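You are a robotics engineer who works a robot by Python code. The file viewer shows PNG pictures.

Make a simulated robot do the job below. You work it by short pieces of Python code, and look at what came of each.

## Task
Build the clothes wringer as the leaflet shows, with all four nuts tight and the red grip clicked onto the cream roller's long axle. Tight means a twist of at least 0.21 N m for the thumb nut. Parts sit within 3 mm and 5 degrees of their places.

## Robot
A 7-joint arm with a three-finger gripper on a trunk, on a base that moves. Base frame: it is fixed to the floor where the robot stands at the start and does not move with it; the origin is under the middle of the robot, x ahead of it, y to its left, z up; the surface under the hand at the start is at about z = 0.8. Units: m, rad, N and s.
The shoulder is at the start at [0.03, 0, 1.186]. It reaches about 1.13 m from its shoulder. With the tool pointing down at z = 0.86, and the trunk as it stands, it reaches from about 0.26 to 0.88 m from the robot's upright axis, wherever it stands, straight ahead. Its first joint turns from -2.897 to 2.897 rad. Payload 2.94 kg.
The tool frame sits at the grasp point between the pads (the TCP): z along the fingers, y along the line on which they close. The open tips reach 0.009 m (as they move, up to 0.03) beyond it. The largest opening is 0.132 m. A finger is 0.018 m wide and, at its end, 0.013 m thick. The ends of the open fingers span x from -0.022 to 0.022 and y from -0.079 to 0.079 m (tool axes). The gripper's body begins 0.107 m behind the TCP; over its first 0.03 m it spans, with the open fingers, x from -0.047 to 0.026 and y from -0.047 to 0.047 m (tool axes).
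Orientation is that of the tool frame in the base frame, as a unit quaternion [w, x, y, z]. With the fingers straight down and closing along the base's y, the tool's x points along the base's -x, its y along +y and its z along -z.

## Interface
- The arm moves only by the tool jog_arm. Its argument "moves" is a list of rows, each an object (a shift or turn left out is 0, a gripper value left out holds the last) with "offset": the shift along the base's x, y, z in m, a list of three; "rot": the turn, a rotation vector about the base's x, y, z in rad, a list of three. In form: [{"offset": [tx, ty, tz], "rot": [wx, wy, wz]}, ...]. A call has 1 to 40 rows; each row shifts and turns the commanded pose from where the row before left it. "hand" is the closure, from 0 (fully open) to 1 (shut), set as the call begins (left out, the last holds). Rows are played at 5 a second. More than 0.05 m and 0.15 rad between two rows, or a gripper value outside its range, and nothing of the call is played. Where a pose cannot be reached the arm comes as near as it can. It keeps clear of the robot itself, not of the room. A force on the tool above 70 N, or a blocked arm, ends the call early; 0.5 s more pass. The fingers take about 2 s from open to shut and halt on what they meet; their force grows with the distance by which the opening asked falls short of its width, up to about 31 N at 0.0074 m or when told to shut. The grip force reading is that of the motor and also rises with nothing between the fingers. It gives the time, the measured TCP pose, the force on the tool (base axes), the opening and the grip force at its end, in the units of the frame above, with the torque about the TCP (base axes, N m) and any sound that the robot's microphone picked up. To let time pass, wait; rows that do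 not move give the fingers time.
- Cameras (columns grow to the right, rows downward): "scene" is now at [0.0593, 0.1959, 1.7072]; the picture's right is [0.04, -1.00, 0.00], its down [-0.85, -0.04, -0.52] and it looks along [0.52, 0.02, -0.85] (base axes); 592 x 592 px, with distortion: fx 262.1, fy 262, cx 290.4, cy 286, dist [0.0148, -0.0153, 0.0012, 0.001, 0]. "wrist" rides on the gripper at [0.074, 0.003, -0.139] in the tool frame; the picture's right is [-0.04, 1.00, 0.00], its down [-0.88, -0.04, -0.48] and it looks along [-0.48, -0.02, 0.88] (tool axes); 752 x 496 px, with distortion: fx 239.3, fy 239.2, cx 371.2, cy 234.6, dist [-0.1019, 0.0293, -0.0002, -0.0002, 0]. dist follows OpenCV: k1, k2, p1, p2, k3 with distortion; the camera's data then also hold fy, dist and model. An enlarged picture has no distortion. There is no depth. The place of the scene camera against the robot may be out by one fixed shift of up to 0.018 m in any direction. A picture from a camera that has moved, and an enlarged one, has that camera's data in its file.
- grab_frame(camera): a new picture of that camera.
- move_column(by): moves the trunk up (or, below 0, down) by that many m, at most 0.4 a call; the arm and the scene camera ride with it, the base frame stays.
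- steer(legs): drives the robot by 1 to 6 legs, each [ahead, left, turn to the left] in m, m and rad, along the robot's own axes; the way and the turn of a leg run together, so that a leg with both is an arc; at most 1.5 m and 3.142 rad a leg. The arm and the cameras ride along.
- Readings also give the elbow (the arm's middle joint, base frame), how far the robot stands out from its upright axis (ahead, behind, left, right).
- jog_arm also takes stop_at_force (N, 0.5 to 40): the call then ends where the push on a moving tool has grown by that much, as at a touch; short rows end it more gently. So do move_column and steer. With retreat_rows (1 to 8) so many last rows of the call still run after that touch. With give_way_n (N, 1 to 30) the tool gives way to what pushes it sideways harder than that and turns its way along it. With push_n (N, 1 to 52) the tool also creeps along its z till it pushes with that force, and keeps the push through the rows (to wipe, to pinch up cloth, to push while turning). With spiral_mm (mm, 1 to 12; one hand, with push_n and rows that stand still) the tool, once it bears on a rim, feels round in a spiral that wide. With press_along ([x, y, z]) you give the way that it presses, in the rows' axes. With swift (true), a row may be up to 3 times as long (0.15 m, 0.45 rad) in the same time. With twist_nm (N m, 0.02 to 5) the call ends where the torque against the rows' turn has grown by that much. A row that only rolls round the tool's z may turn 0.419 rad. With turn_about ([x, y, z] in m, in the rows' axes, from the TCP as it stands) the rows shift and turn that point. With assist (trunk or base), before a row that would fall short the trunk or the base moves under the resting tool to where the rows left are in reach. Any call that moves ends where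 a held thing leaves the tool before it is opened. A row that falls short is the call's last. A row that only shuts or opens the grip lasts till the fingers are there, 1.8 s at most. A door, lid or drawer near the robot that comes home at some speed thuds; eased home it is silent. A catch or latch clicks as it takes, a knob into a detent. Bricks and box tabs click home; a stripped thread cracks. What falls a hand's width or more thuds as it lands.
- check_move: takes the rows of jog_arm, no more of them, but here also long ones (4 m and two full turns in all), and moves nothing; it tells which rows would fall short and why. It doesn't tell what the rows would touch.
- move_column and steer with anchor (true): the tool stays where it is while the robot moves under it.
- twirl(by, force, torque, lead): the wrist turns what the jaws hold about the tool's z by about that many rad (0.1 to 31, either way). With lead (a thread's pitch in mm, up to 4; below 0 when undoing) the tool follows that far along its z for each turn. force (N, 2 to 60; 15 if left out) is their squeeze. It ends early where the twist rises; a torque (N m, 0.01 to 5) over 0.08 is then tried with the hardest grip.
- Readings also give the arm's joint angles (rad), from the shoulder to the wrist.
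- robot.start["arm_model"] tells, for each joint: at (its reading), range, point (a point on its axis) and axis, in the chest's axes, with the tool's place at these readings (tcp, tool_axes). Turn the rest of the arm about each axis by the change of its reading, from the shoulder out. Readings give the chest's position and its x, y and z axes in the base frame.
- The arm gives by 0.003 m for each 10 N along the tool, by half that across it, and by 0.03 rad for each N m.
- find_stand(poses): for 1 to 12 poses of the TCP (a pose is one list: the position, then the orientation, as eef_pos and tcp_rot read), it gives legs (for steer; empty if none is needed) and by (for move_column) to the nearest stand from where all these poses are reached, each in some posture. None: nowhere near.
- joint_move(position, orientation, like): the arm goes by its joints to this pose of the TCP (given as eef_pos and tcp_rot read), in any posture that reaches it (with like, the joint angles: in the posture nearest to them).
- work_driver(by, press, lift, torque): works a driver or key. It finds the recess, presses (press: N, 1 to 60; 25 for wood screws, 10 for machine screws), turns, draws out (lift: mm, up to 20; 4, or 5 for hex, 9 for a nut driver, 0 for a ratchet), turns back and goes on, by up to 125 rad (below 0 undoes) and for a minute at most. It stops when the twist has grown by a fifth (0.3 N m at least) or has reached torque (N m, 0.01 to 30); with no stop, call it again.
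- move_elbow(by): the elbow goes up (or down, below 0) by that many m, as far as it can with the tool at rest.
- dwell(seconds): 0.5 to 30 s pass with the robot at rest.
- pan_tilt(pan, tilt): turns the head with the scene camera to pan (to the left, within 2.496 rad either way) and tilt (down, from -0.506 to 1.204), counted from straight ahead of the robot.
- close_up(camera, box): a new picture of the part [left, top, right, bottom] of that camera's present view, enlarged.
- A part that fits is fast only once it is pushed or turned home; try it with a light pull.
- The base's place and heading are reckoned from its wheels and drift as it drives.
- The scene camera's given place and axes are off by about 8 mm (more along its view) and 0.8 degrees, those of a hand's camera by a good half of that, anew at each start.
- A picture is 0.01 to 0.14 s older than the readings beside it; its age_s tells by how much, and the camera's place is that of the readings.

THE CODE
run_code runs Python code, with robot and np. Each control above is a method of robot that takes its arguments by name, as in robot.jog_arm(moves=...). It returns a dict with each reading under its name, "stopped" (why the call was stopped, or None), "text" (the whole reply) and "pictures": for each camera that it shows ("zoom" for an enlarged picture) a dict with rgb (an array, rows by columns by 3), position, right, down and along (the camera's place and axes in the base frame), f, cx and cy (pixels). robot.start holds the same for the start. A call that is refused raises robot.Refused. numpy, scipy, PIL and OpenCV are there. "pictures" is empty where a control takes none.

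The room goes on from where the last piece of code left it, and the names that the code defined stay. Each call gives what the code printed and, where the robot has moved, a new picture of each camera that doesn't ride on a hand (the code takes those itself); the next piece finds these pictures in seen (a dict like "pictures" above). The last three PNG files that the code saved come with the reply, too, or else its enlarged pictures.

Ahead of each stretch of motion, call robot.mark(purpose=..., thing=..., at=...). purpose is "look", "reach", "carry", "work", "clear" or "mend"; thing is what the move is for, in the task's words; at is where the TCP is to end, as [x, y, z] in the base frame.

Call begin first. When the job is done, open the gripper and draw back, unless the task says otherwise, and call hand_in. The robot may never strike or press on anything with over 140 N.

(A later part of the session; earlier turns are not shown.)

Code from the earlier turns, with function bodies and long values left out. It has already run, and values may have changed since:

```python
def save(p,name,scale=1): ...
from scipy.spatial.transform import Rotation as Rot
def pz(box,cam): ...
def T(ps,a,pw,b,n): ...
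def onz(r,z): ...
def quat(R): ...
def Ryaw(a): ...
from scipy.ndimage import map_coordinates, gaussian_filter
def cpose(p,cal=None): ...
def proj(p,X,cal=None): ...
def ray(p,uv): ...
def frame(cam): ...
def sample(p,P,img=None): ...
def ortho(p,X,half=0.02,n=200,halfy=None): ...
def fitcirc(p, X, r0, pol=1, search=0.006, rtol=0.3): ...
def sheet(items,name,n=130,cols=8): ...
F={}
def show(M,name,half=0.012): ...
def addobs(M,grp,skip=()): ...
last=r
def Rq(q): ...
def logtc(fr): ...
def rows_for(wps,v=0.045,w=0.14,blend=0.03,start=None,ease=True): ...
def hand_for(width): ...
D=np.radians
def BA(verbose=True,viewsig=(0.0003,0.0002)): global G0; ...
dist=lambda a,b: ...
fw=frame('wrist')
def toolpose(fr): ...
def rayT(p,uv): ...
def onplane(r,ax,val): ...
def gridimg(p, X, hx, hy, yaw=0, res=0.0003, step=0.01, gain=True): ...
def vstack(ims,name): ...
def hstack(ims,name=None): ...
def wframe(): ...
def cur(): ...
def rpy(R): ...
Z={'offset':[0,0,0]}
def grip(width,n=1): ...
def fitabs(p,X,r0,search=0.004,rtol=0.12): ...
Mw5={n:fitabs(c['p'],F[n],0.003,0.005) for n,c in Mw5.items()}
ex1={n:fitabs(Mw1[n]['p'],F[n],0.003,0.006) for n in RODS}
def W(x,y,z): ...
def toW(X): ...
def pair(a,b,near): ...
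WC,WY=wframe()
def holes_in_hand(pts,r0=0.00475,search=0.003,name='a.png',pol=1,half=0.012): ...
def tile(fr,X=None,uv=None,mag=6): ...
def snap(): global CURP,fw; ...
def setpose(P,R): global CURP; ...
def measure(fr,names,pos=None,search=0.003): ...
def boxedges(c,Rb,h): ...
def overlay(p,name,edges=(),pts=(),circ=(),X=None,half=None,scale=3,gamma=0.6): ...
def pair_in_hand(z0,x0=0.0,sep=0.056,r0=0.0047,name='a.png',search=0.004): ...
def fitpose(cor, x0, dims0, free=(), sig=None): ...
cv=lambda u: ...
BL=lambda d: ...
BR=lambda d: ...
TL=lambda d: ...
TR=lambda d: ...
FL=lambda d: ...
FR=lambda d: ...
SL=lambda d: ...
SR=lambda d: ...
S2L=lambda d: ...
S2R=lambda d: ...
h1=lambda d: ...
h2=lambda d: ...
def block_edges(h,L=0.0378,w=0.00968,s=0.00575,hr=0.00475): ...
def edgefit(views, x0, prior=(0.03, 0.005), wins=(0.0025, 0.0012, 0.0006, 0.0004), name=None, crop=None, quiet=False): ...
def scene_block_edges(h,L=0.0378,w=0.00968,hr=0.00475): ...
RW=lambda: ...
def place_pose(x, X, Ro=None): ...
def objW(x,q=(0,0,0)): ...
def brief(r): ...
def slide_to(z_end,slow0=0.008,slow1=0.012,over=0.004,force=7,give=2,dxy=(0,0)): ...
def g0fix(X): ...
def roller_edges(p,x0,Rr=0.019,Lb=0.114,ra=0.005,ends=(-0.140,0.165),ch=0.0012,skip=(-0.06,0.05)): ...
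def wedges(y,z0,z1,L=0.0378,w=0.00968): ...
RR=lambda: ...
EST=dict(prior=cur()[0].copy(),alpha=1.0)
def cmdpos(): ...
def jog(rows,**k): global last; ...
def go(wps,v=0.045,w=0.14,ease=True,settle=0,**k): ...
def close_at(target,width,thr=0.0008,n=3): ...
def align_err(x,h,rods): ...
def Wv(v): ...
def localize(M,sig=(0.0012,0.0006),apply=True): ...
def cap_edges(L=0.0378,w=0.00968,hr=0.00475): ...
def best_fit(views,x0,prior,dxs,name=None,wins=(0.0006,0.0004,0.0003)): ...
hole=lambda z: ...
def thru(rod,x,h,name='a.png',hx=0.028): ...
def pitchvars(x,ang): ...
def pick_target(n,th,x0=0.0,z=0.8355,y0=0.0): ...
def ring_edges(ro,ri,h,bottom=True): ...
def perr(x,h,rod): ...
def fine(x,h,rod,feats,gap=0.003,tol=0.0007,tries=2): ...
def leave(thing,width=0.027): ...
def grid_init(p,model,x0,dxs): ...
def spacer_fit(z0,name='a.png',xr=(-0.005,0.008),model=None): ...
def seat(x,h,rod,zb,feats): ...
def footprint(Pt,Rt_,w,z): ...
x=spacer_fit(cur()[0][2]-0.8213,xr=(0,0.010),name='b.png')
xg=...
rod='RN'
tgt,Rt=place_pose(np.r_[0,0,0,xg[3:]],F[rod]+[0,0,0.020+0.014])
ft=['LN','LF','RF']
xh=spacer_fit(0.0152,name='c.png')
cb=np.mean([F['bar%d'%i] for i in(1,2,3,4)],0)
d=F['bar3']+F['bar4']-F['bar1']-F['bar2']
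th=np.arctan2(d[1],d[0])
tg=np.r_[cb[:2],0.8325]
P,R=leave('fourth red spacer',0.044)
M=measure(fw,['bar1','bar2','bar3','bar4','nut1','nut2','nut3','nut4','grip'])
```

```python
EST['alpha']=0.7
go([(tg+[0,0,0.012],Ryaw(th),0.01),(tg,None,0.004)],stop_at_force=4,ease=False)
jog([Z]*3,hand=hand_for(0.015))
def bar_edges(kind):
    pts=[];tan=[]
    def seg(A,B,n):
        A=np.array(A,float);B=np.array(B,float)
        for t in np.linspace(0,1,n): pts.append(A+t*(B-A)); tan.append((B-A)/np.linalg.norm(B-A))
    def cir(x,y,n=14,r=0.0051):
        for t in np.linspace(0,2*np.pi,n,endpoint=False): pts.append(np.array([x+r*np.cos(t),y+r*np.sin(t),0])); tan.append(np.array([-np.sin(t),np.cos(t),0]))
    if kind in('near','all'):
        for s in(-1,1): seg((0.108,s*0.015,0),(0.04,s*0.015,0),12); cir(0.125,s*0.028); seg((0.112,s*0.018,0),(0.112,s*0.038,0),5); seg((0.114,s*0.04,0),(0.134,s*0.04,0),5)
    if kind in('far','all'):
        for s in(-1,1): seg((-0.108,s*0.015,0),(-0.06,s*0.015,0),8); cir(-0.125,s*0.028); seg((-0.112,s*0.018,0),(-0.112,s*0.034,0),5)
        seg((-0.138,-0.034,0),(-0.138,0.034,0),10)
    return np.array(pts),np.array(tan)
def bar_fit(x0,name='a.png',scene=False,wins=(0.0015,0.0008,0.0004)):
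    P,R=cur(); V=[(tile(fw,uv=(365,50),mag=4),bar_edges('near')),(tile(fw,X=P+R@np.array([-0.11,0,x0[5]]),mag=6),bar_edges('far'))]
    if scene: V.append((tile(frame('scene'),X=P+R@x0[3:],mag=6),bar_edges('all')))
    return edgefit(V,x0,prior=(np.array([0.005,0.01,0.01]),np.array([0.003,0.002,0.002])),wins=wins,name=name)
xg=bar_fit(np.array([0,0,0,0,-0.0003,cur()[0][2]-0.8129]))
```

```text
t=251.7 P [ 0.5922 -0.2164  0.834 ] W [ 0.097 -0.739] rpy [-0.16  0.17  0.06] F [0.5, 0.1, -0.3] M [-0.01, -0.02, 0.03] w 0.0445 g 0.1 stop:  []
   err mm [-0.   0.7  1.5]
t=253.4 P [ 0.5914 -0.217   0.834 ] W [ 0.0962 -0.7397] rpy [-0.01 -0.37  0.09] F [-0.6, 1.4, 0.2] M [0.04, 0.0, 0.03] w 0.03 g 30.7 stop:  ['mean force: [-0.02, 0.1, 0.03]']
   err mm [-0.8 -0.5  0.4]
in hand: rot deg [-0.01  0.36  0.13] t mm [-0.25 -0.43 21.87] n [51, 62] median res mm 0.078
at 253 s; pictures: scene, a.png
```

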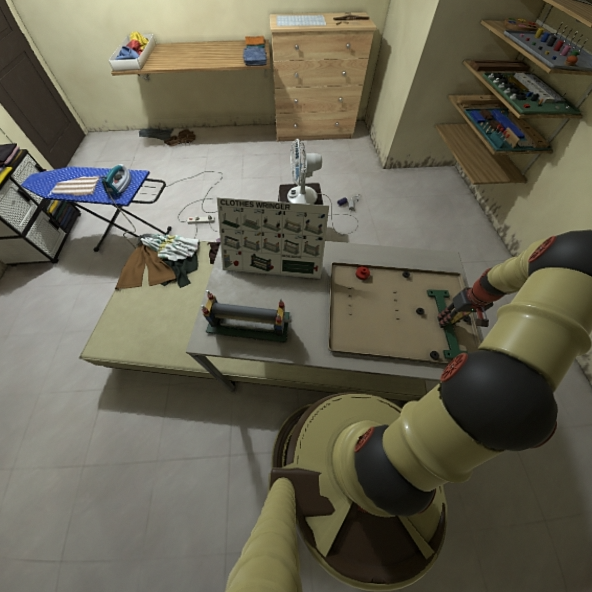

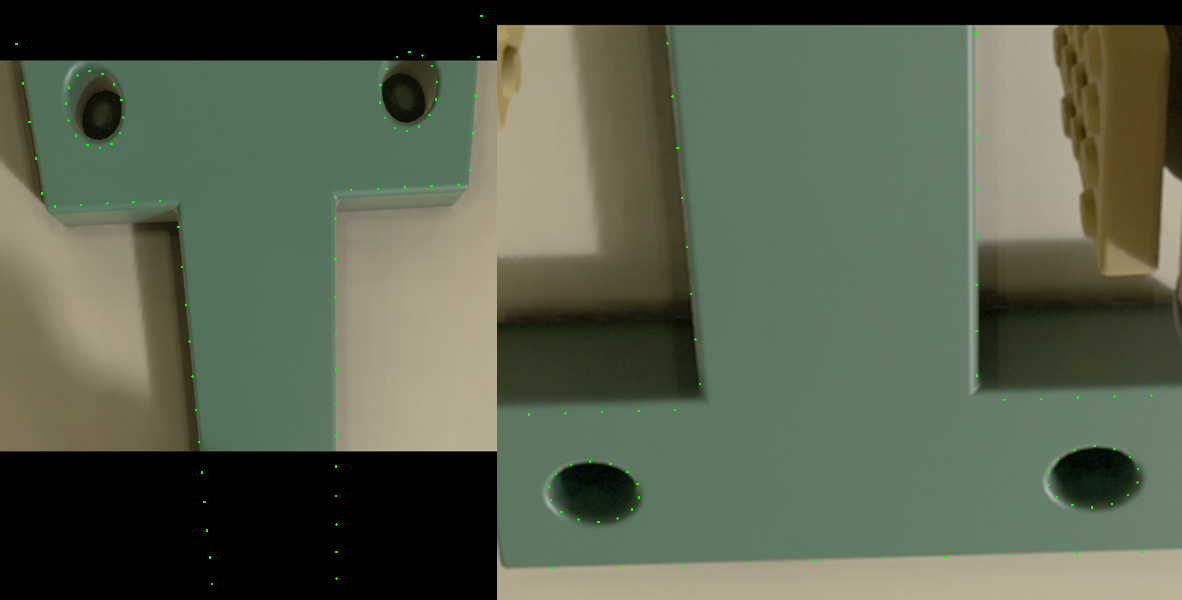

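```python
_be=bar_edges
def bar_edges(kind):
    q,t=_be(kind); m=(np.abs(np.abs(q[:,0])-0.112)<1e-6); q[m,0]=np.sign(q[m,0])*0.1107; return q,t
xg=bar_fit(xg); P,R=cur()
robot.mark(purpose='carry',thing='green top bar',at=[float(WC[0]),float(WC[1]),0.971])
go([(P+[0,0,0.035],None)],v=0.012)
x1=bar_fit(xg,wins=(0.003,0.0015,0.0008,0.0004))
```

```text
in hand: rot deg [-0.01  0.36  0.13] t mm [ 0.07 -0.44 21.75] n [56, 64] median res mm 0.077
t=254.7 P [ 0.5915 -0.2161  0.8682] W [ 0.0963 -0.7388] rpy [-0.04 -0.34  0.17] F [1.0, 0.0, -4.7] M [0.0, -0.01, 0.03] w 0.03 g 31.2 stop:  []
   err mm [ 0.2  0.9 -0.8]
in hand: rot deg [-0.12 -0.18  0.12] t mm [ 1.17 -0.29 21.92] n [54, 64] median res mm 0.068
at 255 s; pictures: scene, a.png
```

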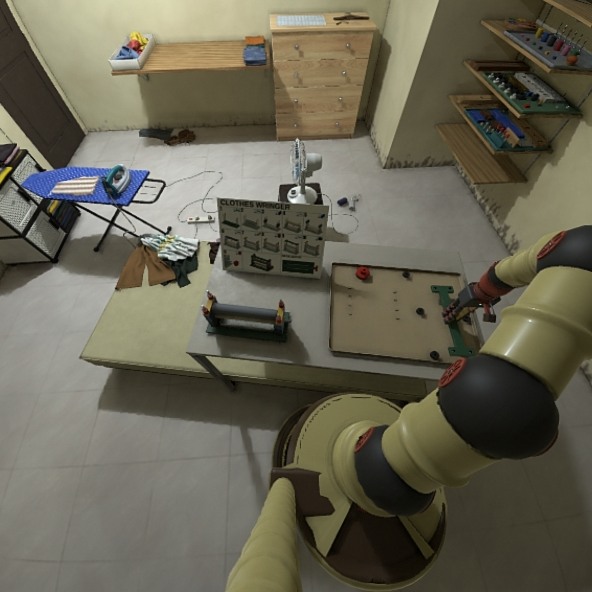

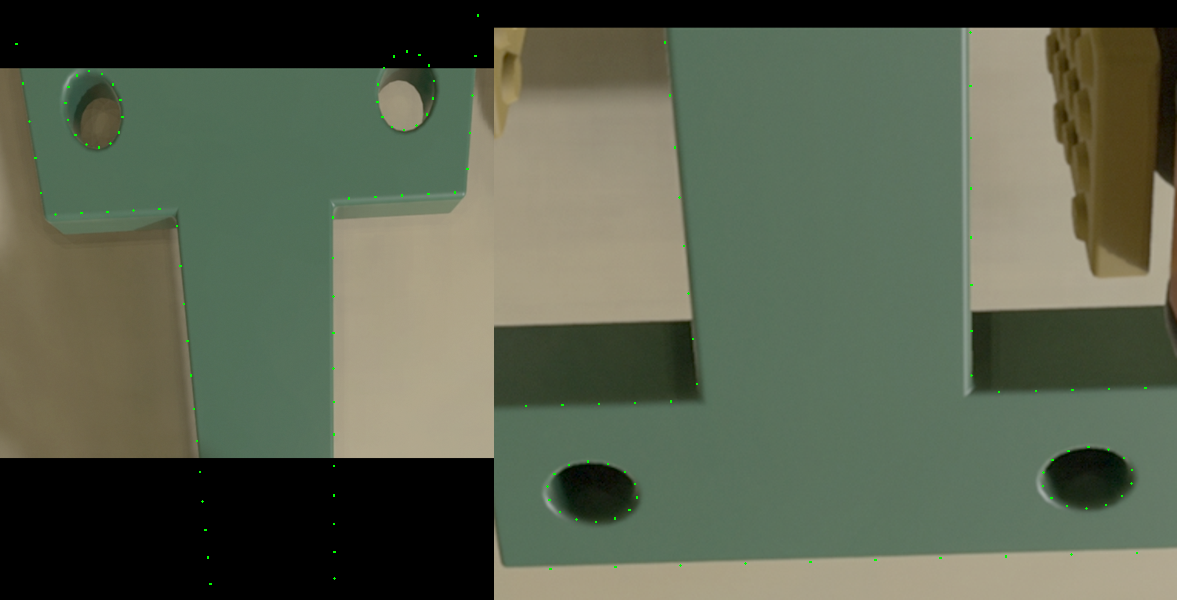

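```python
tgt,Rt=place_pose(np.r_[0,0,x1[2],0,x1[4],0.0218],WC+[0,0,0.012+0.016],RR()); P,R=cur()
go([(P+[0,0.02,0.05],None,0.03),([0.58,0.10,1.02],Ryaw(D(50))),([0.565,0.30,1.04],Rt),(tgt+[0,-0.04,0.015],Rt,0.035),(tgt,Rt,0.02)],v=0.04,w=0.11)
xh=bar_fit(x1,scene=False,wins=(0.003,0.0015,0.0008,0.0004))
P,R=cur(); fs=frame('scene'); ps=tile(fs,X=WC+[0,0,0.02]); save(ps,'s.png',1.7); save(fw,'w.png')
def bar_err(x):
    for n,q in dict(RF=(0.125,-0.028),RN=(0.125,0.028),LF=(-0.125,-0.028),LN=(-0.125,0.028)).items(): print(n,np.round((objW(x,(q[0]*0.998,q[1],0.012))-toW(F[n]))*1e3,1),end=' ')
    print()
bar_err(xh)
```

```text
t=260.6 P [0.5628 0.5276 1.0196] W [-0.0014 -0.001 ] rpy [ 0.24  0.33 84.77] F [-0.5, 0.2, -2.9] M [0.01, 0.0, -0.02] w 0.03 g 31.1 stop:  []
   err mm [-1.2 -0.9  2.9]
in hand: rot deg [0.2  0.08 0.12] t mm [ 1.01 -0.36 21.6 ] n [53, 64] median res mm 0.087
RF [-1.1 -2.2 20.2] RN [-1.2 -2.3 20.1] LF [-1.  -2.2 18.1] LN [-1.2 -2.2 18.2]
at 261 s; pictures: scene, a.png, s.png, w.png
```

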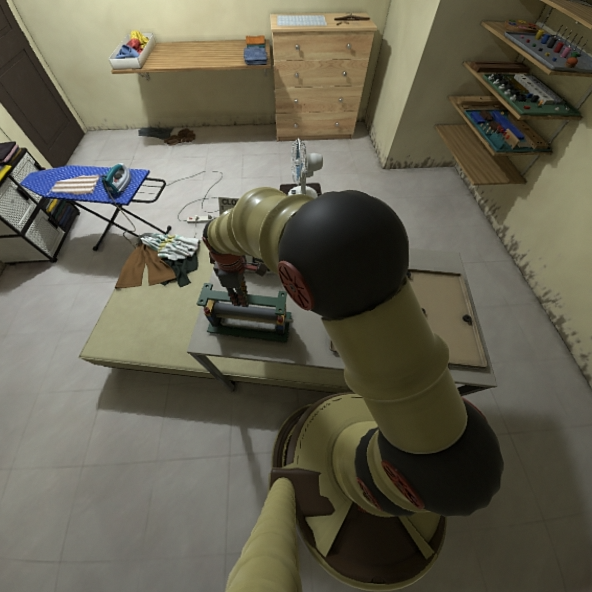

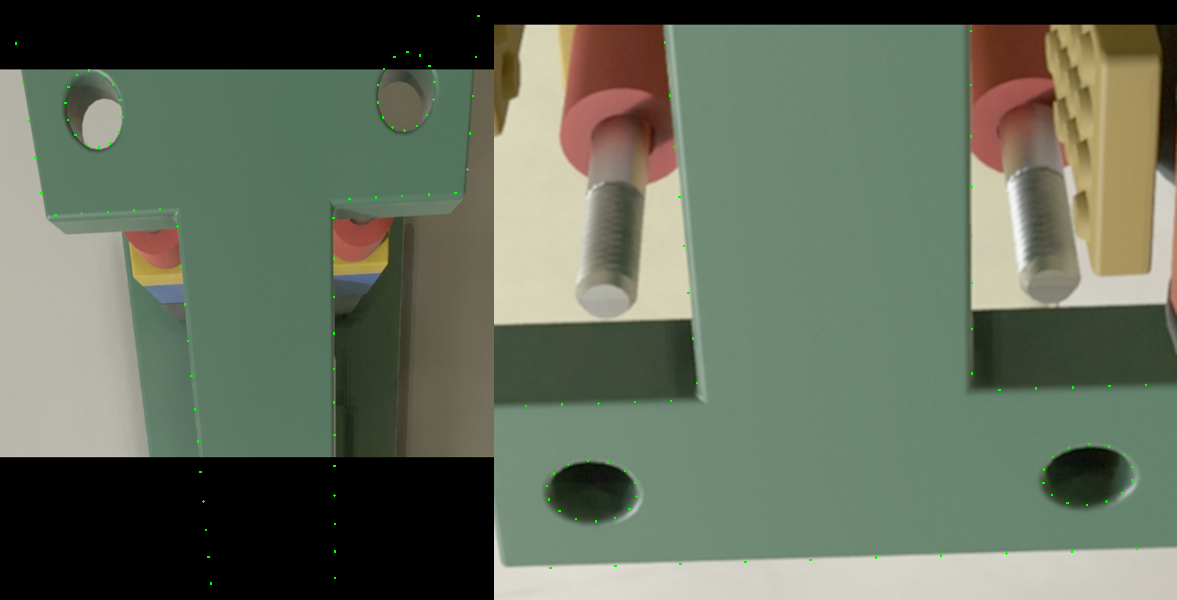

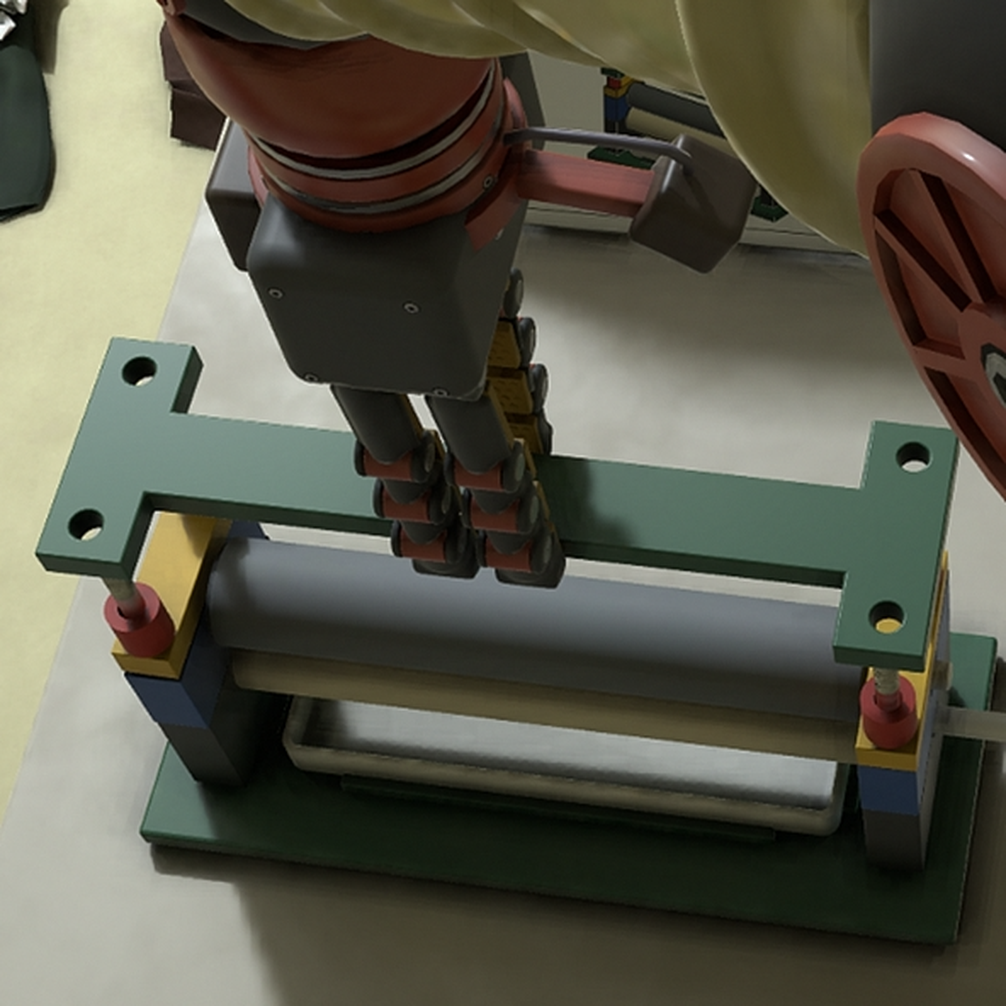

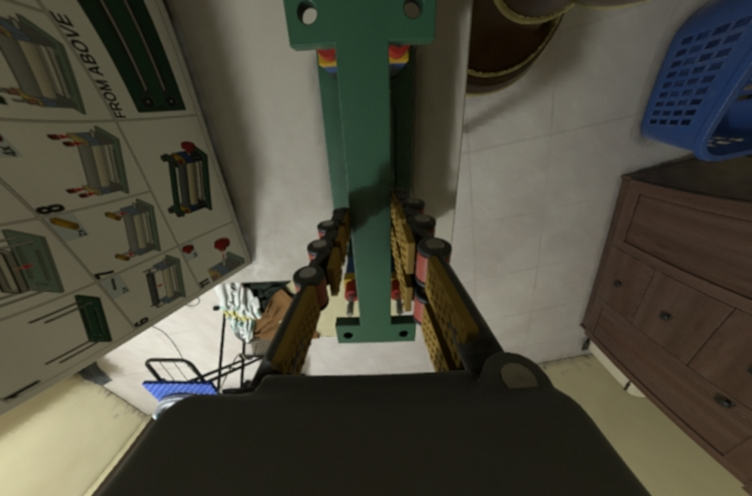

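```python
BQ=dict(RF=(0.12475,-0.028),RN=(0.12475,0.028),LF=(-0.12475,-0.028),LN=(-0.12475,0.028))
def bar_scene(x):
    P,R=cur(); fs=frame('scene'); ps=tile(fs,X=WC+[0,0,0.02]); out={}
    for n,q in BQ.items():
        X=P+R@(x[3:]+Rot.from_rotvec(x[:3]).apply([q[0],q[1],0])); c=fitcirc(ps,X,0.005,1,0.003); c['p']=ps; out[n]=c
        print(n,'scene-wrist',np.round((toW(c['X'])-toW(X))[:2]*1e3,1),'scene-rod',np.round((toW(c['X'])-toW(F[n]))[:2]*1e3,1),end=' | ')
    print(); return out
M=measure(fw,['LN','LF']); show(M,'b.png',0.007); localize(M); bar_err(xh); show(bar_scene(xh),'c.png')
```

```text
pose correction mm [ 0.16 -0.11 -0.43] +- [0.19 0.41 0.4 ] rot mrad [-0.24 -0.16  0.06] res {'LN': 0.6, 'LF': 0.5}
RF [-1.  -2.3 19.8] RN [-1.  -2.4 19.7] LF [-0.9 -2.3 17.6] LN [-1.  -2.3 17.8] 
RF scene-wrist [0.5 0.9] scene-rod [-0.4 -1.3] | RN scene-wrist [0.5 0.8] scene-rod [-0.5 -1.5] | LF scene-wrist [-0.1  0.7] scene-rod [-0.9 -1.4] | LN scene-wrist [0.1 0.7] scene-rod [-0.9 -1.5] |
at 261 s; pictures: b.png, c.png
```

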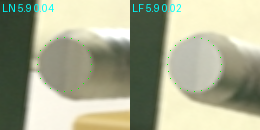

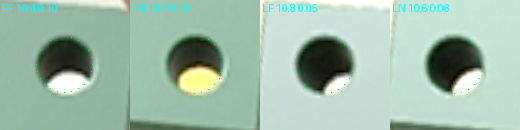

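```python
xh[3]=0.0004; EST['alpha']=0.8
go([place_pose(xh,WC+[0,0,0.012+0.0045],RR())],v=0.01)
xh2=bar_fit(xh); xh2[3]-=0.0006; bar_err(xh2); o=bar_scene(xh2); show(o,'c.png')
```

```text
t=261.6 P [0.5636 0.5287 1.0044] W [-0.0007  0.0001] rpy [-0.23 -0.13 84.88] F [0.0, -0.2, -4.2] M [0.0, -0.01, 0.01] w 0.03 g 30.7 stop:  []
   err mm [-0.4 -0.2 -0.6]
in hand: rot deg [0.29 0.14 0.14] t mm [ 0.6  -0.39 21.79] n [55, 64] median res mm 0.080
RF [0.1 0.2 4.2] RN [-0.   0.1  3.6] LF [-0.2  0.3  3.8] LN [-0.3  0.1  3.4] 
RF scene-wrist [ 0.6 -0.7] scene-rod [ 0.6 -0.5] | RN scene-wrist [ 1.9 -0.8] scene-rod [ 1.8 -0.7] | LF scene-wrist [ 0.2 -1. ] scene-rod [-0.1 -0.7] | LN scene-wrist [ 0.5 -0.7] scene-rod [ 0.  -0.6] |
at 262 s; pictures: scene, a.png, c.png
```

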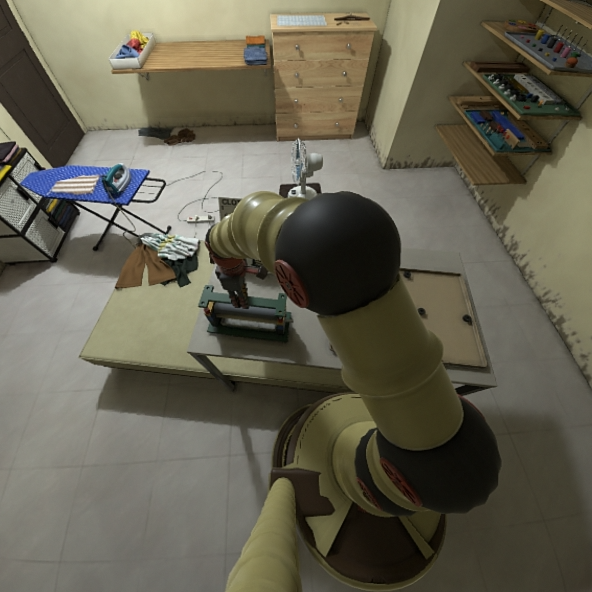

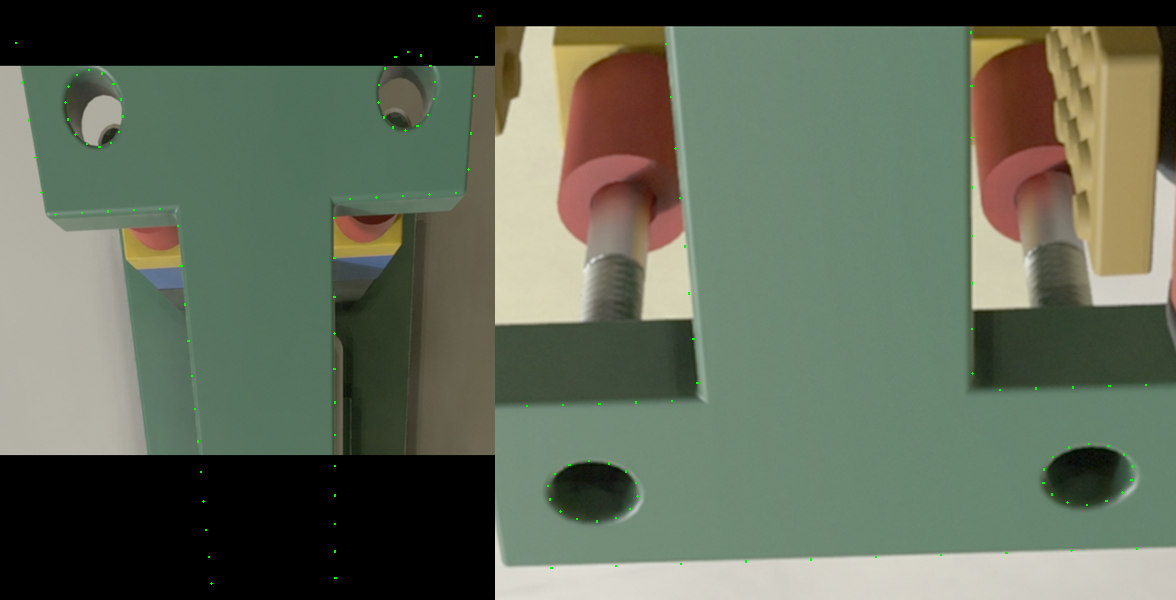

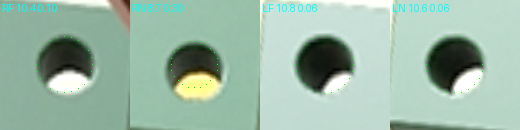

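```python
xh=xh2
slide_to(0.9375+0.012+xh[5],force=8,over=0.005,slow0=0.012,slow1=0.02,dxy=(0,0.0004)); bar_err(xh)
fs=frame('scene'); ps=tile(fs,X=WC+[0,0,-0.02]); save(ps,'s.png',1.7)
```

```text
t=264.7 P [0.5646 0.5298 0.9711] W [0.0002 0.0014] rpy [-0.09 -0.31 84.72] F [0.7, 0.4, -2.1] M [0.14, 0.0, -0.05] w 0.03 g 30.9 stop: stopped in row 12: the force on the tool changed by as much as was asked; the commanded pose now lies on the r []
RF [  0.5   1.5 -29.6] RN [  0.5   1.5 -30.1] LF [  0.9   1.5 -29.2] LN [  0.8   1.5 -29.5]
at 265 s; pictures: scene, s.png
```

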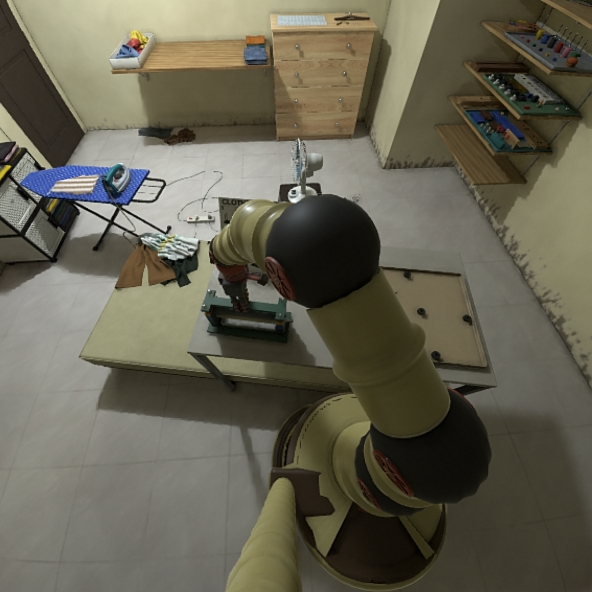

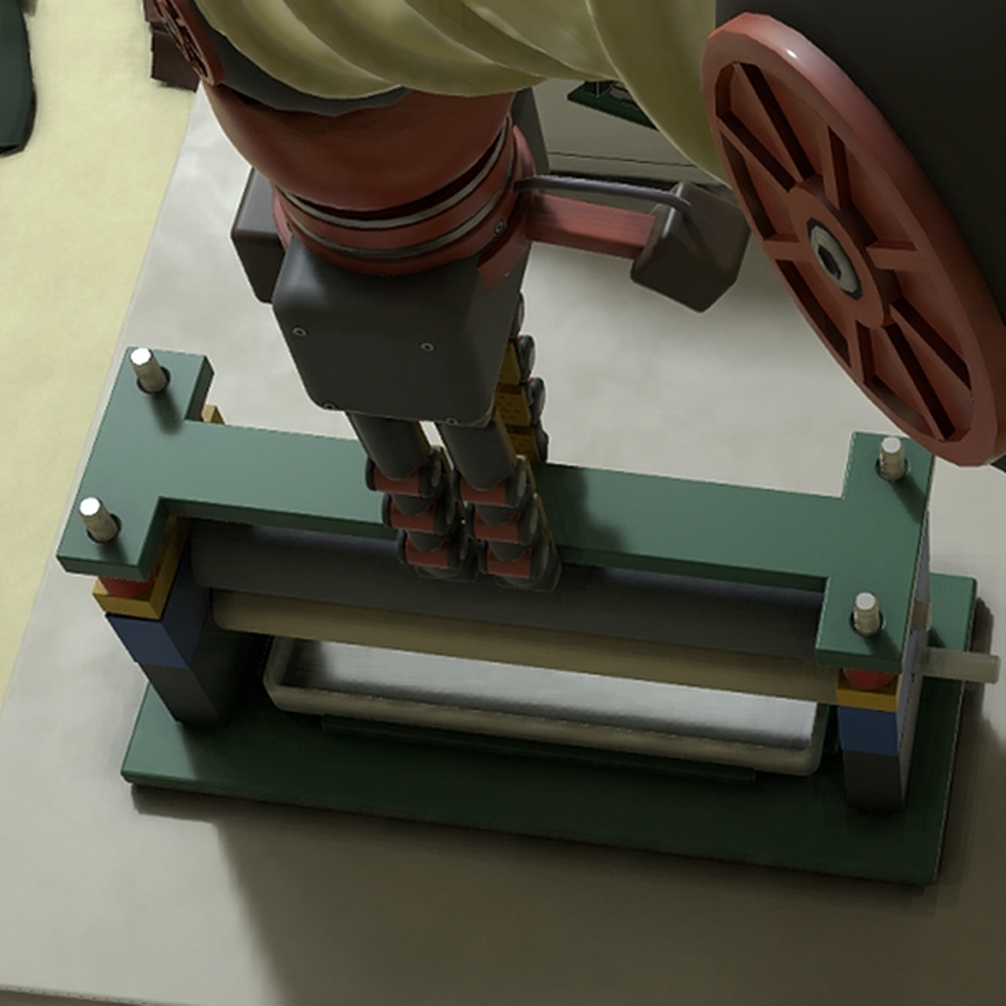

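```python
def pitch(p,rod):
    t=cpose(p)[1]; d=t[:2]-F[rod][:2]; a0=np.arctan2(d[1],d[0]); zs=np.linspace(-0.0165,-0.002,400); best=[]
    A=np.linspace(-1.0,1.0,21); Pp=np.array([[F[rod]+[0.0039*np.cos(a0+a),0.0039*np.sin(a0+a),z] for z in zs] for a in A]); v=sample(p,Pp).mean(-1); v=v-gaussian_filter(v,(0,40))
    ps_=np.linspace(0.0008,0.003,300); S=np.array([v@np.exp(2j*np.pi*zs/q) for q in ps_]); k=(np.abs(S)**2).sum(1).argmax()
    print(rod,'pitch mm %.3f'%(ps_[k]*1e3),'phase slope',np.round(np.polyfit(A,np.unwrap(np.angle(S[k])),1,w=np.abs(S[k]))[0],2))
pitch(Mw5['LN']['p'],'LN'); pitch(Mw5['LF']['p'],'LF'); pitch(ex1['LN']['p'],'LN'); pitch(M['LN']['p'],'LN'); pitch(M['LF']['p'],'LF')
P,R=leave('green top bar',0.040); th=D(60); tg=pick_target('nut2',th,x0=0.0,z=0.834)
robot.mark(purpose='reach',thing='thumb nut',at=[float(v) for v in tg])
go([([P[0],P[1],1.02],None),([0.58,0.34,1.03],None),([tg[0]-0.008,tg[1]+0.07,0.93],Ryaw(th)),([tg[0],tg[1],0.885],None),([tg[0],tg[1],0.862],None,0.02)])
M=measure(fw,['nut1','nut2','nut3','nut4','grip']); show(M,'a.png'); localize(M); print(cur()[0],tg)
p=tile(fw,X=F['nut2'],mag=6); overlay(p,'w.png',scale=1.5,gamma=0.45)
```

```text
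LN pitch mm 1.249 phase slope 0.31
LF pitch mm 1.256 phase slope 3.98
LN pitch mm 1.249 phase slope 3.16
LN pitch mm 1.271 phase slope 1.09
LF pitch mm 1.271 phase slope -0.82
t=265.7 P [0.5642 0.5295 0.9709] W [-0.0002  0.001 ] rpy [ 0.05 -0.23 84.82] F [0.9, 0.0, -0.1] M [-0.02, 0.02, -0.02] w 0.0396 g 0.0 stop:  ['mean force: [-0.09, -0.3, -0.13]']
   err mm [-0.4 -0.3 -0.2]
t=270.7 P [ 0.6292 -0.1272  0.8601] W [ 0.1256 -0.6468] rpy [-0.14 -0.19 59.95] F [0.3, -0.1, -0.2] M [0.01, -0.01, -0.01] w 0.0396 g 0.0 stop:  []
   err mm [-2.7 -0.3 -1.9]
pose correction mm [ 0.78 -0.24  0.75] +- [0.24 0.12 0.14] rot mrad [ 0.01 -0.56 -0.28] res {'nut1': 0.0, 'nut4': 0.3}
[ 0.63   -0.1274  0.8608] [ 0.6319 -0.1269  0.834 ]
at 271 s; pictures: scene, a.png, w.png
```

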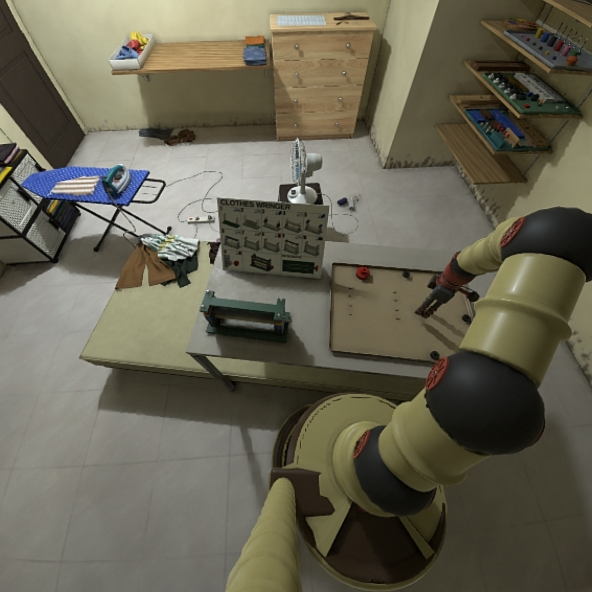

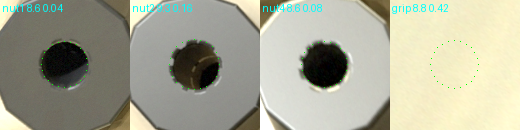

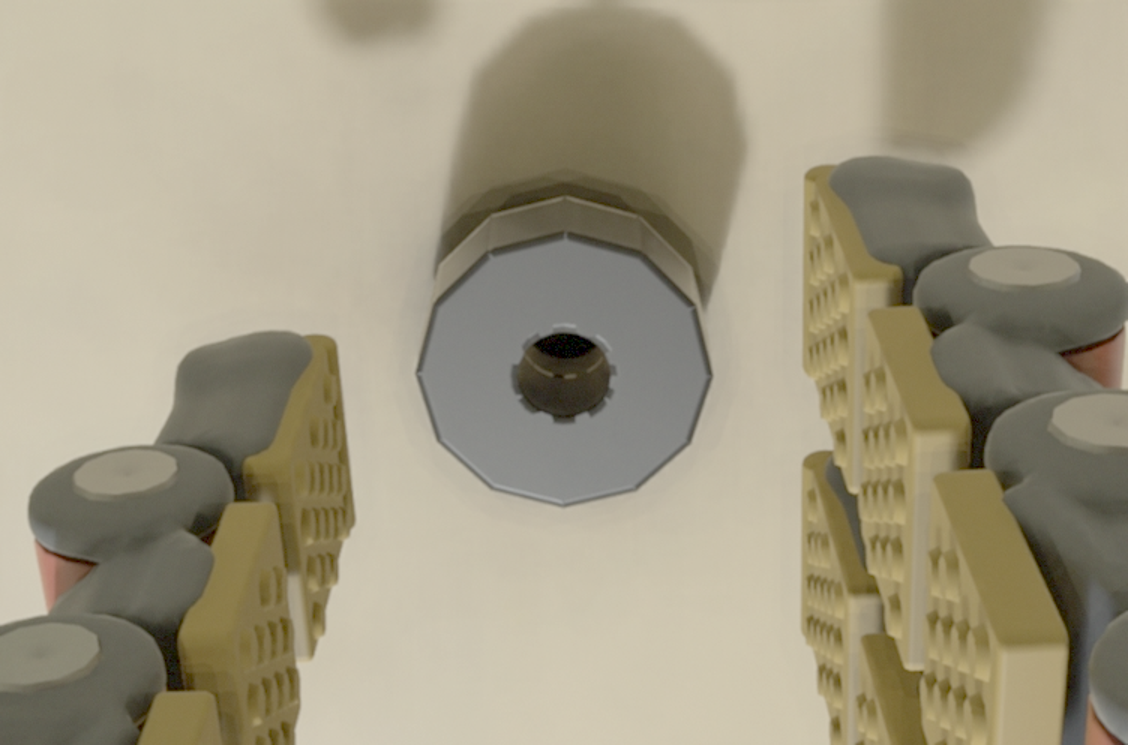

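```python
def nut_edges(Rn=0.0136):
    pts=[];tan=[]
    for k in range(12):
        a,b=k*np.pi/6,(k+1)*np.pi/6; A=Rn*np.array([np.cos(a),np.sin(a),0]); B=Rn*np.array([np.cos(b),np.sin(b),0])
        if k in(2,3,8,9): continue
        for t in np.linspace(0.15,0.85,5):
            pts.append(A+t*(B-A)); tan.append((B-A)/np.linalg.norm(B-A))
            if k in(0,1,10,11): pts.append(A+t*(B-A)+[0,0,0.010]); tan.append((B-A)/np.linalg.norm(B-A))
    for t in np.linspace(0,2*np.pi,20,endpoint=False): pts.append(np.array([0.0043*np.cos(t),0.0043*np.sin(t),0])); tan.append(np.array([-np.sin(t),np.cos(t),0]))
    return np.array(pts),np.array(tan)
NE=nut_edges()
def nut_fit(z0,name='a.png',xr=(-0.003,0.003),yr=0.001,zs=0.0005):
    P,R=cur(); p=tile(fw,X=P+R@np.array([0,0,z0+0.003]),mag=6)
    x=grid_init(p,NE,[0,0,0,0,0,z0],[np.array([0,0,g,a,b,0]) for a in np.arange(xr[0],xr[1],0.0004) for b in np.arange(-yr,yr+1e-6,0.0004) for g in D([-15,-10,-5,0,5,10])])
    return edgefit([(p,NE)],x,prior=(np.array([0.005,0.02,0.1]),np.array([0.002,0.002,zs])),wins=(0.0005,0.0003),name=name)
x=nut_fit(cur()[0][2]-0.8153,xr=(-0.004,0.004),yr=0.003); P,R=cur(); print(P+R@x[3:],F['nut2'])
EST['alpha']=0.6
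go([(tg+[0,0,0.012],Ryaw(th),0.01),(tg,None,0.005)],stop_at_force=4,ease=False)
def nut_close():
    x=nut_fit(cur()[0][2]-0.8153,yr=0.0024,name='b.png'); P,R=cur(); d=R@np.array([x[3],x[4]+0.0002,0]); d[2]=0
    rows=([{'offset':[float(v) for v in d]}] if np.linalg.norm(d)>0.0007 else [])+[Z]*4
    jog(rows,hand=hand_for(0.016)); return nut_fit(cur()[0][2]-0.8153,name='c.png')
xg=nut_close()
```

```text
in hand: rot deg [0.19 3.19 3.35] t mm [ 0.52 -1.14 40.95] n [80] median res mm 0.042
[ 0.6309 -0.1284  0.8199] [ 0.6319 -0.1269  0.8153]
t=272.2 P [ 0.6333 -0.126   0.8337] W [ 0.1295 -0.6452] rpy [-0.08 -0.17 59.92] F [-0.2, 0.0, -0.4] M [-0.01, 0.03, 0.02] w 0.0396 g 0.0 stop:  []
   err mm [ 1.4  0.8 -0.3]
in hand: rot deg [-0.11 -0.46  3.19] t mm [ 3.02  1.28 16.72] n [79] median res mm 0.052
t=273.3 P [ 0.6302 -0.1285  0.8351] W [ 0.1266 -0.648 ] rpy [ 0.37  0.06 59.94] F [-0.2, 0.2, 0.0] M [0.03, 0.02, 0.02] w 0.0264 g 27.7 stop:  ['mean force: [0.02, -0.09, 0.01]']
   err mm [ 0.  -0.4  1.3]
in hand: rot deg [0.04 1.27 3.67] t mm [-0.86 -0.22 16.89] n [80] median res mm 0.027
at 273 s; pictures: scene, a.png, b.png, c.png
```

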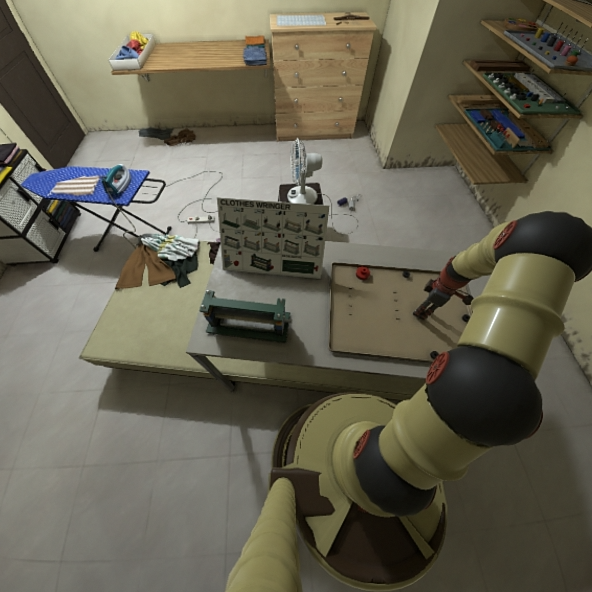

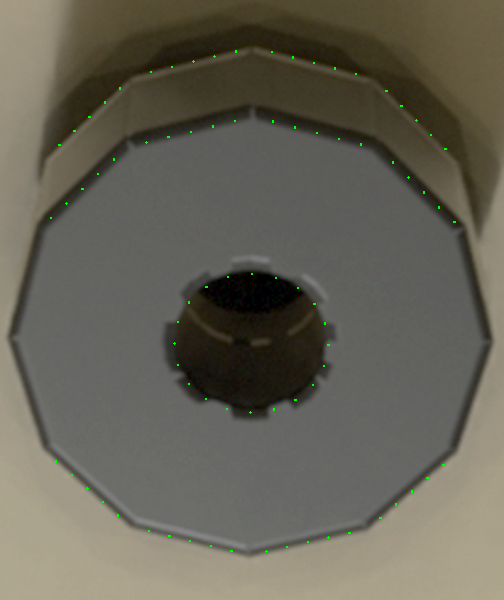

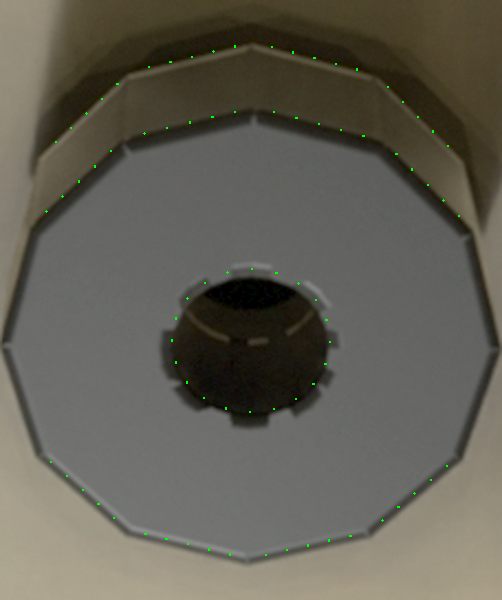

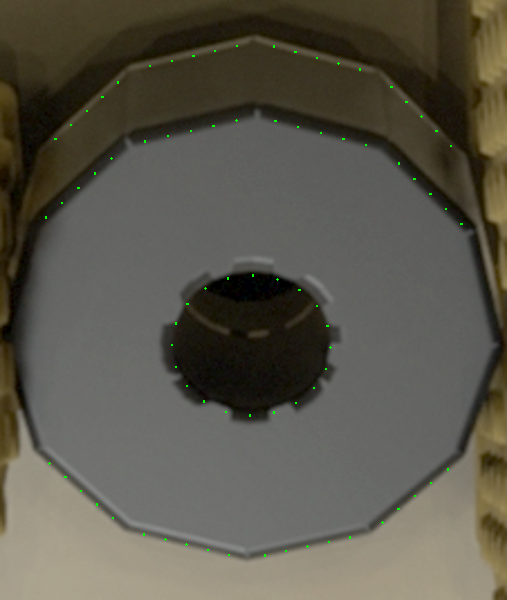

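```python
def nut_edges(Rn=0.0140,ch=0.00045):
    pts=[];tan=[]
    def side(k,r,z,n=5):
        a,b=k*np.pi/6,(k+1)*np.pi/6; A=np.array([r*np.cos(a),r*np.sin(a),z]); B=np.array([r*np.cos(b),r*np.sin(b),z])
        for t in np.linspace(0.15,0.85,n): pts.append(A+t*(B-A)); tan.append((B-A)/np.linalg.norm(B-A))
    for k in(0,1,10,11): side(k,Rn-ch,0); side(k,Rn,0.0096)
    for k in(4,5,6,7): side(k,Rn-0.0001,ch*0.7,8)
    return np.array(pts),np.array(tan)
NE=nut_edges(); xg=nut_fit(0.0189,name='c.png',xr=(-0.004,0.003),zs=0.0002)
rod='LF'; RN_=lambda:Ryaw(WY+np.pi)
tgt,Rt=place_pose(np.r_[0,0,0,xg[3:]],F[rod]+[0,0,0.014+0.014],RN_()); P,R=cur()
robot.mark(purpose='carry',thing='thumb nut',at=[float(tgt[0]),float(tgt[1]),0.997])
wp=[(P+[0,0,0.05],None,0.03),([0.60,0.30,1.035],Ryaw(D(130))),(tgt+[0,-0.045,0.017],Ryaw(D(170))),(tgt,Rt)]
ck=robot.check_move(moves=rows_for(wp))['text']; print(ck)
if ck.startswith('every'):
    go(wp); print(last['joint angles'],[l for l in last['text'].split('\n') if 'joints allow' in l])
    ft=['LN','RN','RF']; M=measure(fw,ft); show(M,'b.png'); localize(M)
    xh=nut_fit(0.0189,name='d.png',xr=(-0.004,0.003),zs=0.0002); perr(np.r_[0,0,0,xh[3:]],0.014,rod)
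```

```text
in hand: rot deg [  0.09   1.54 -20.53] t mm [-0.56 -0.14 16.5 ] n [72] median res mm 0.090
every row is in reach
t=278.8 P [0.6048 0.6489 1.0117] W [0.0292 0.1237] rpy [ -0.52  -0.19 174.76] F [0.1, -0.2, -0.3] M [-0.03, 0.01, -0.02] w 0.0262 g 29.2 stop:  []
   err mm [ 0.6 -0.9  0.2]
[-0.785, 0.435, 0.452, 1.323, 0.01, 0.92, -2.271] ["joints allow a turn about the tool's z of: [5.236, -0.698]"]
pose correction mm [-0.26 -1.41 -0.26] +- [0.2  0.18 0.24] rot mrad [-0.28  0.09 -0.35] res {'LN': 0.6, 'RN': 0.4, 'RF': 0.2}
in hand: rot deg [ 0.89 -0.37  5.47] t mm [-1.85 -0.36 18.88] n [72] median res mm 0.032
off mm [-0.8 -1.8 11.5] lean [ 0.  -0.1]
at 279 s; pictures: scene, c.png, b.png, d.png
```

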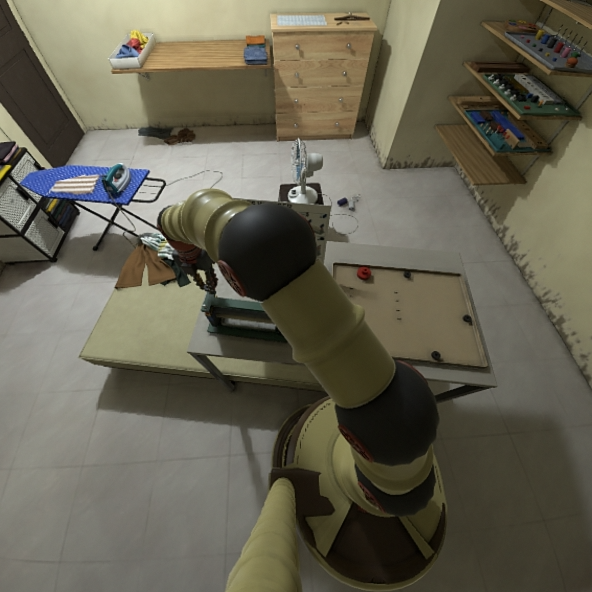

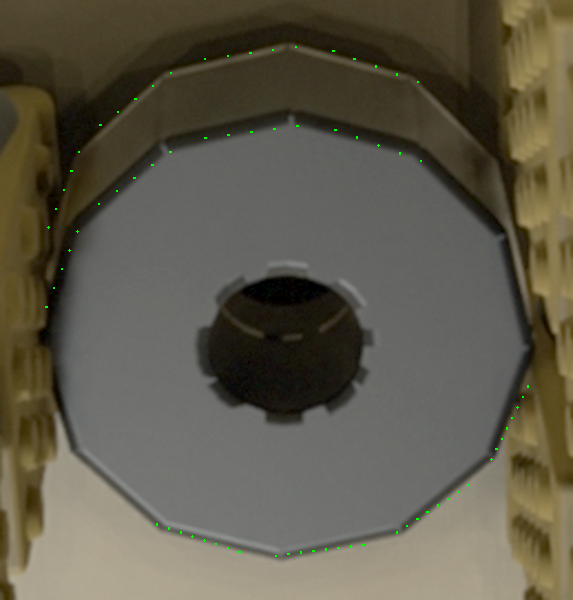

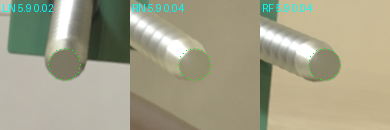

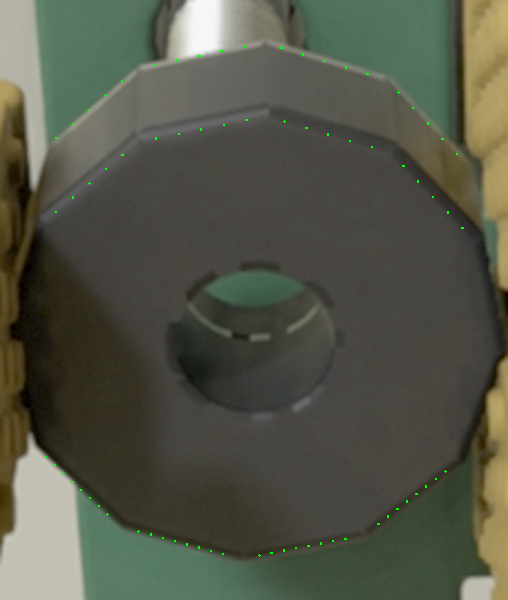

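```python
xh=np.r_[0,0,0,xh[3:]]
def touch(depth=0.012,force=3.5):
    n=int(np.ceil(depth/0.002)); return jog([{'offset':[0,0,-depth/n]}]*n,stop_at_force=force)
ok=fine(xh,0.014,rod,ft,tol=0.0007)
if ok:
    touch(); localize(measure(fw,ft)); perr(xh,0.014,rod)
    overlay(tile(fw,X=F[rod]+[0,0,0.005],mag=6),'w.png',scale=1.3,gamma=0.5)
```

```text
t=279.8 P [0.6058 0.6513 1.0028] W [0.0299 0.1261] rpy [ -0.48  -0.2  174.81] F [-1.3, 0.5, 0.4] M [-0.04, -0.01, 0.01] w 0.0262 g 29.4 stop:  []
   err mm [ 0.5  0.4 -0.2]
pose correction mm [-0.26 -1.48  0.33] +- [0.21 0.17 0.24] rot mrad [-0.54  0.07 -0.1 ] res {'LN': 0.4, 'RN': 0.3, 'RF': 0.2}
off mm [-0.1  0.5  3.2] lean [ 0.  -0.1]
t=282.0 P [0.6052 0.6501 0.9896] W [0.0295 0.125 ] rpy [ -0.45  -0.22 174.74] F [0.7, 0.0, 0.6] M [0.02, -0.05, 0.0] w 0.0262 g 29.5 stop:  []
   err mm [-0.3  0.1 -1.5]
pose correction mm [-0.15 -0.79  0.33] +- [0.2  0.16 0.23] rot mrad [-0.21  0.14  0.27] res {'LN': 0.3, 'RN': 0.2, 'RF': 0.2}
off mm [ -0.5   0.1 -10.1] lean [ 0.1 -0.1]
at 282 s; pictures: scene, w.png
```

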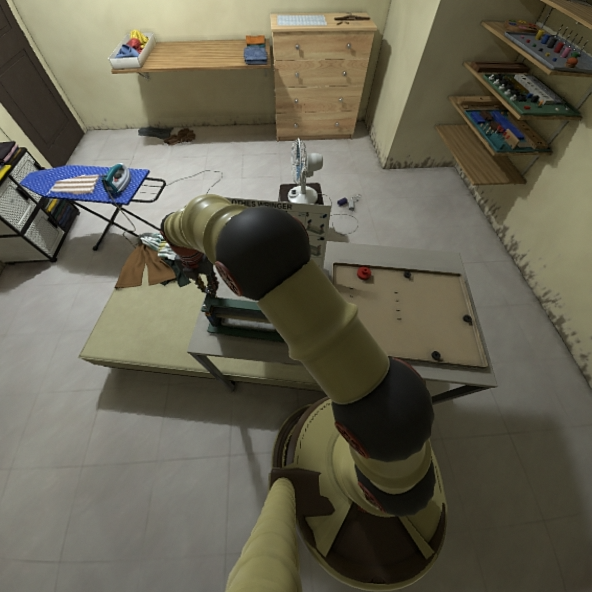

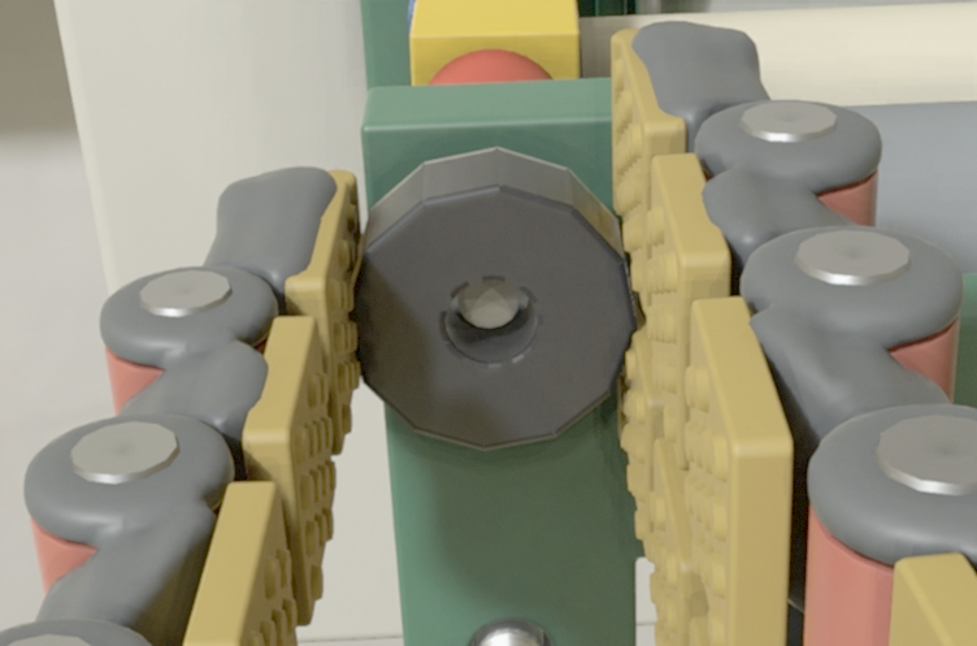

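```python
touch(0.009,3.5); localize(measure(fw,ft)); perr(xh,0.014,rod); print(last['text'])
overlay(tile(fw,X=F[rod],mag=6),'w.png',scale=1.3,gamma=0.5)
```

```text
t=283.1 P [0.6052 0.651  0.9884] W [0.0294 0.1258] rpy [ -0.39  -0.16 174.72] F [0.4, 0.1, 1.0] M [-0.01, -0.05, 0.0] w 0.0262 g 29.2 stop: stopped in row 3: the force on the tool changed by as much as was asked; the commanded pose now lies on the ro []
pose correction mm [ 0.34 -1.46 -1.02] +- [0.21 0.17 0.24] rot mrad [ 0.26 -0.02  0.29] res {'LN': 0.5, 'RN': 0.2, 'RF': 0.3}
off mm [ -0.    0.3 -12.6] lean [ 0.  -0.1]
clock: 283.1
eef_pos: [0.6047, 0.6511, 0.9887]
tcp_rot: [-0.004, 0.999, -0.046, -0.002]
contact_force: [0.4, 0.1, 1.0]
moment: [-0.01, -0.05, 0.0]
grip_width: 0.0262
grasp_force: 29.2
joint angles: [-0.787, 0.463, 0.468, 1.318, 0.009, 0.883, -2.269]
elbow: [0.3573, 0.3997, 1.4855]
joints allow a turn about the tool's z of: [5.236, -0.698]
trunk travel left (down, up): [-0.25, 0.29]
robot x, y, heading: [0.1126, 0.1785, 0.0]
stands out: [0.591, 0.301, 0.532, 0.27]
chest position: [0.1159, 0.1862, 1.1856]
chest axes: [[1.0, 0.0002, -0.0041], [-0.0002, 1.0, -0.0045], [0.0041, 0.0045, 1.0]]
head pan, tilt: [0.042, 1.018]
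stopped in row 3: the force on the tool changed by as much as was asked; the commanded pose now lies on the row's line, as far along as the tool got
at 283 s; pictures: scene, w.png
```

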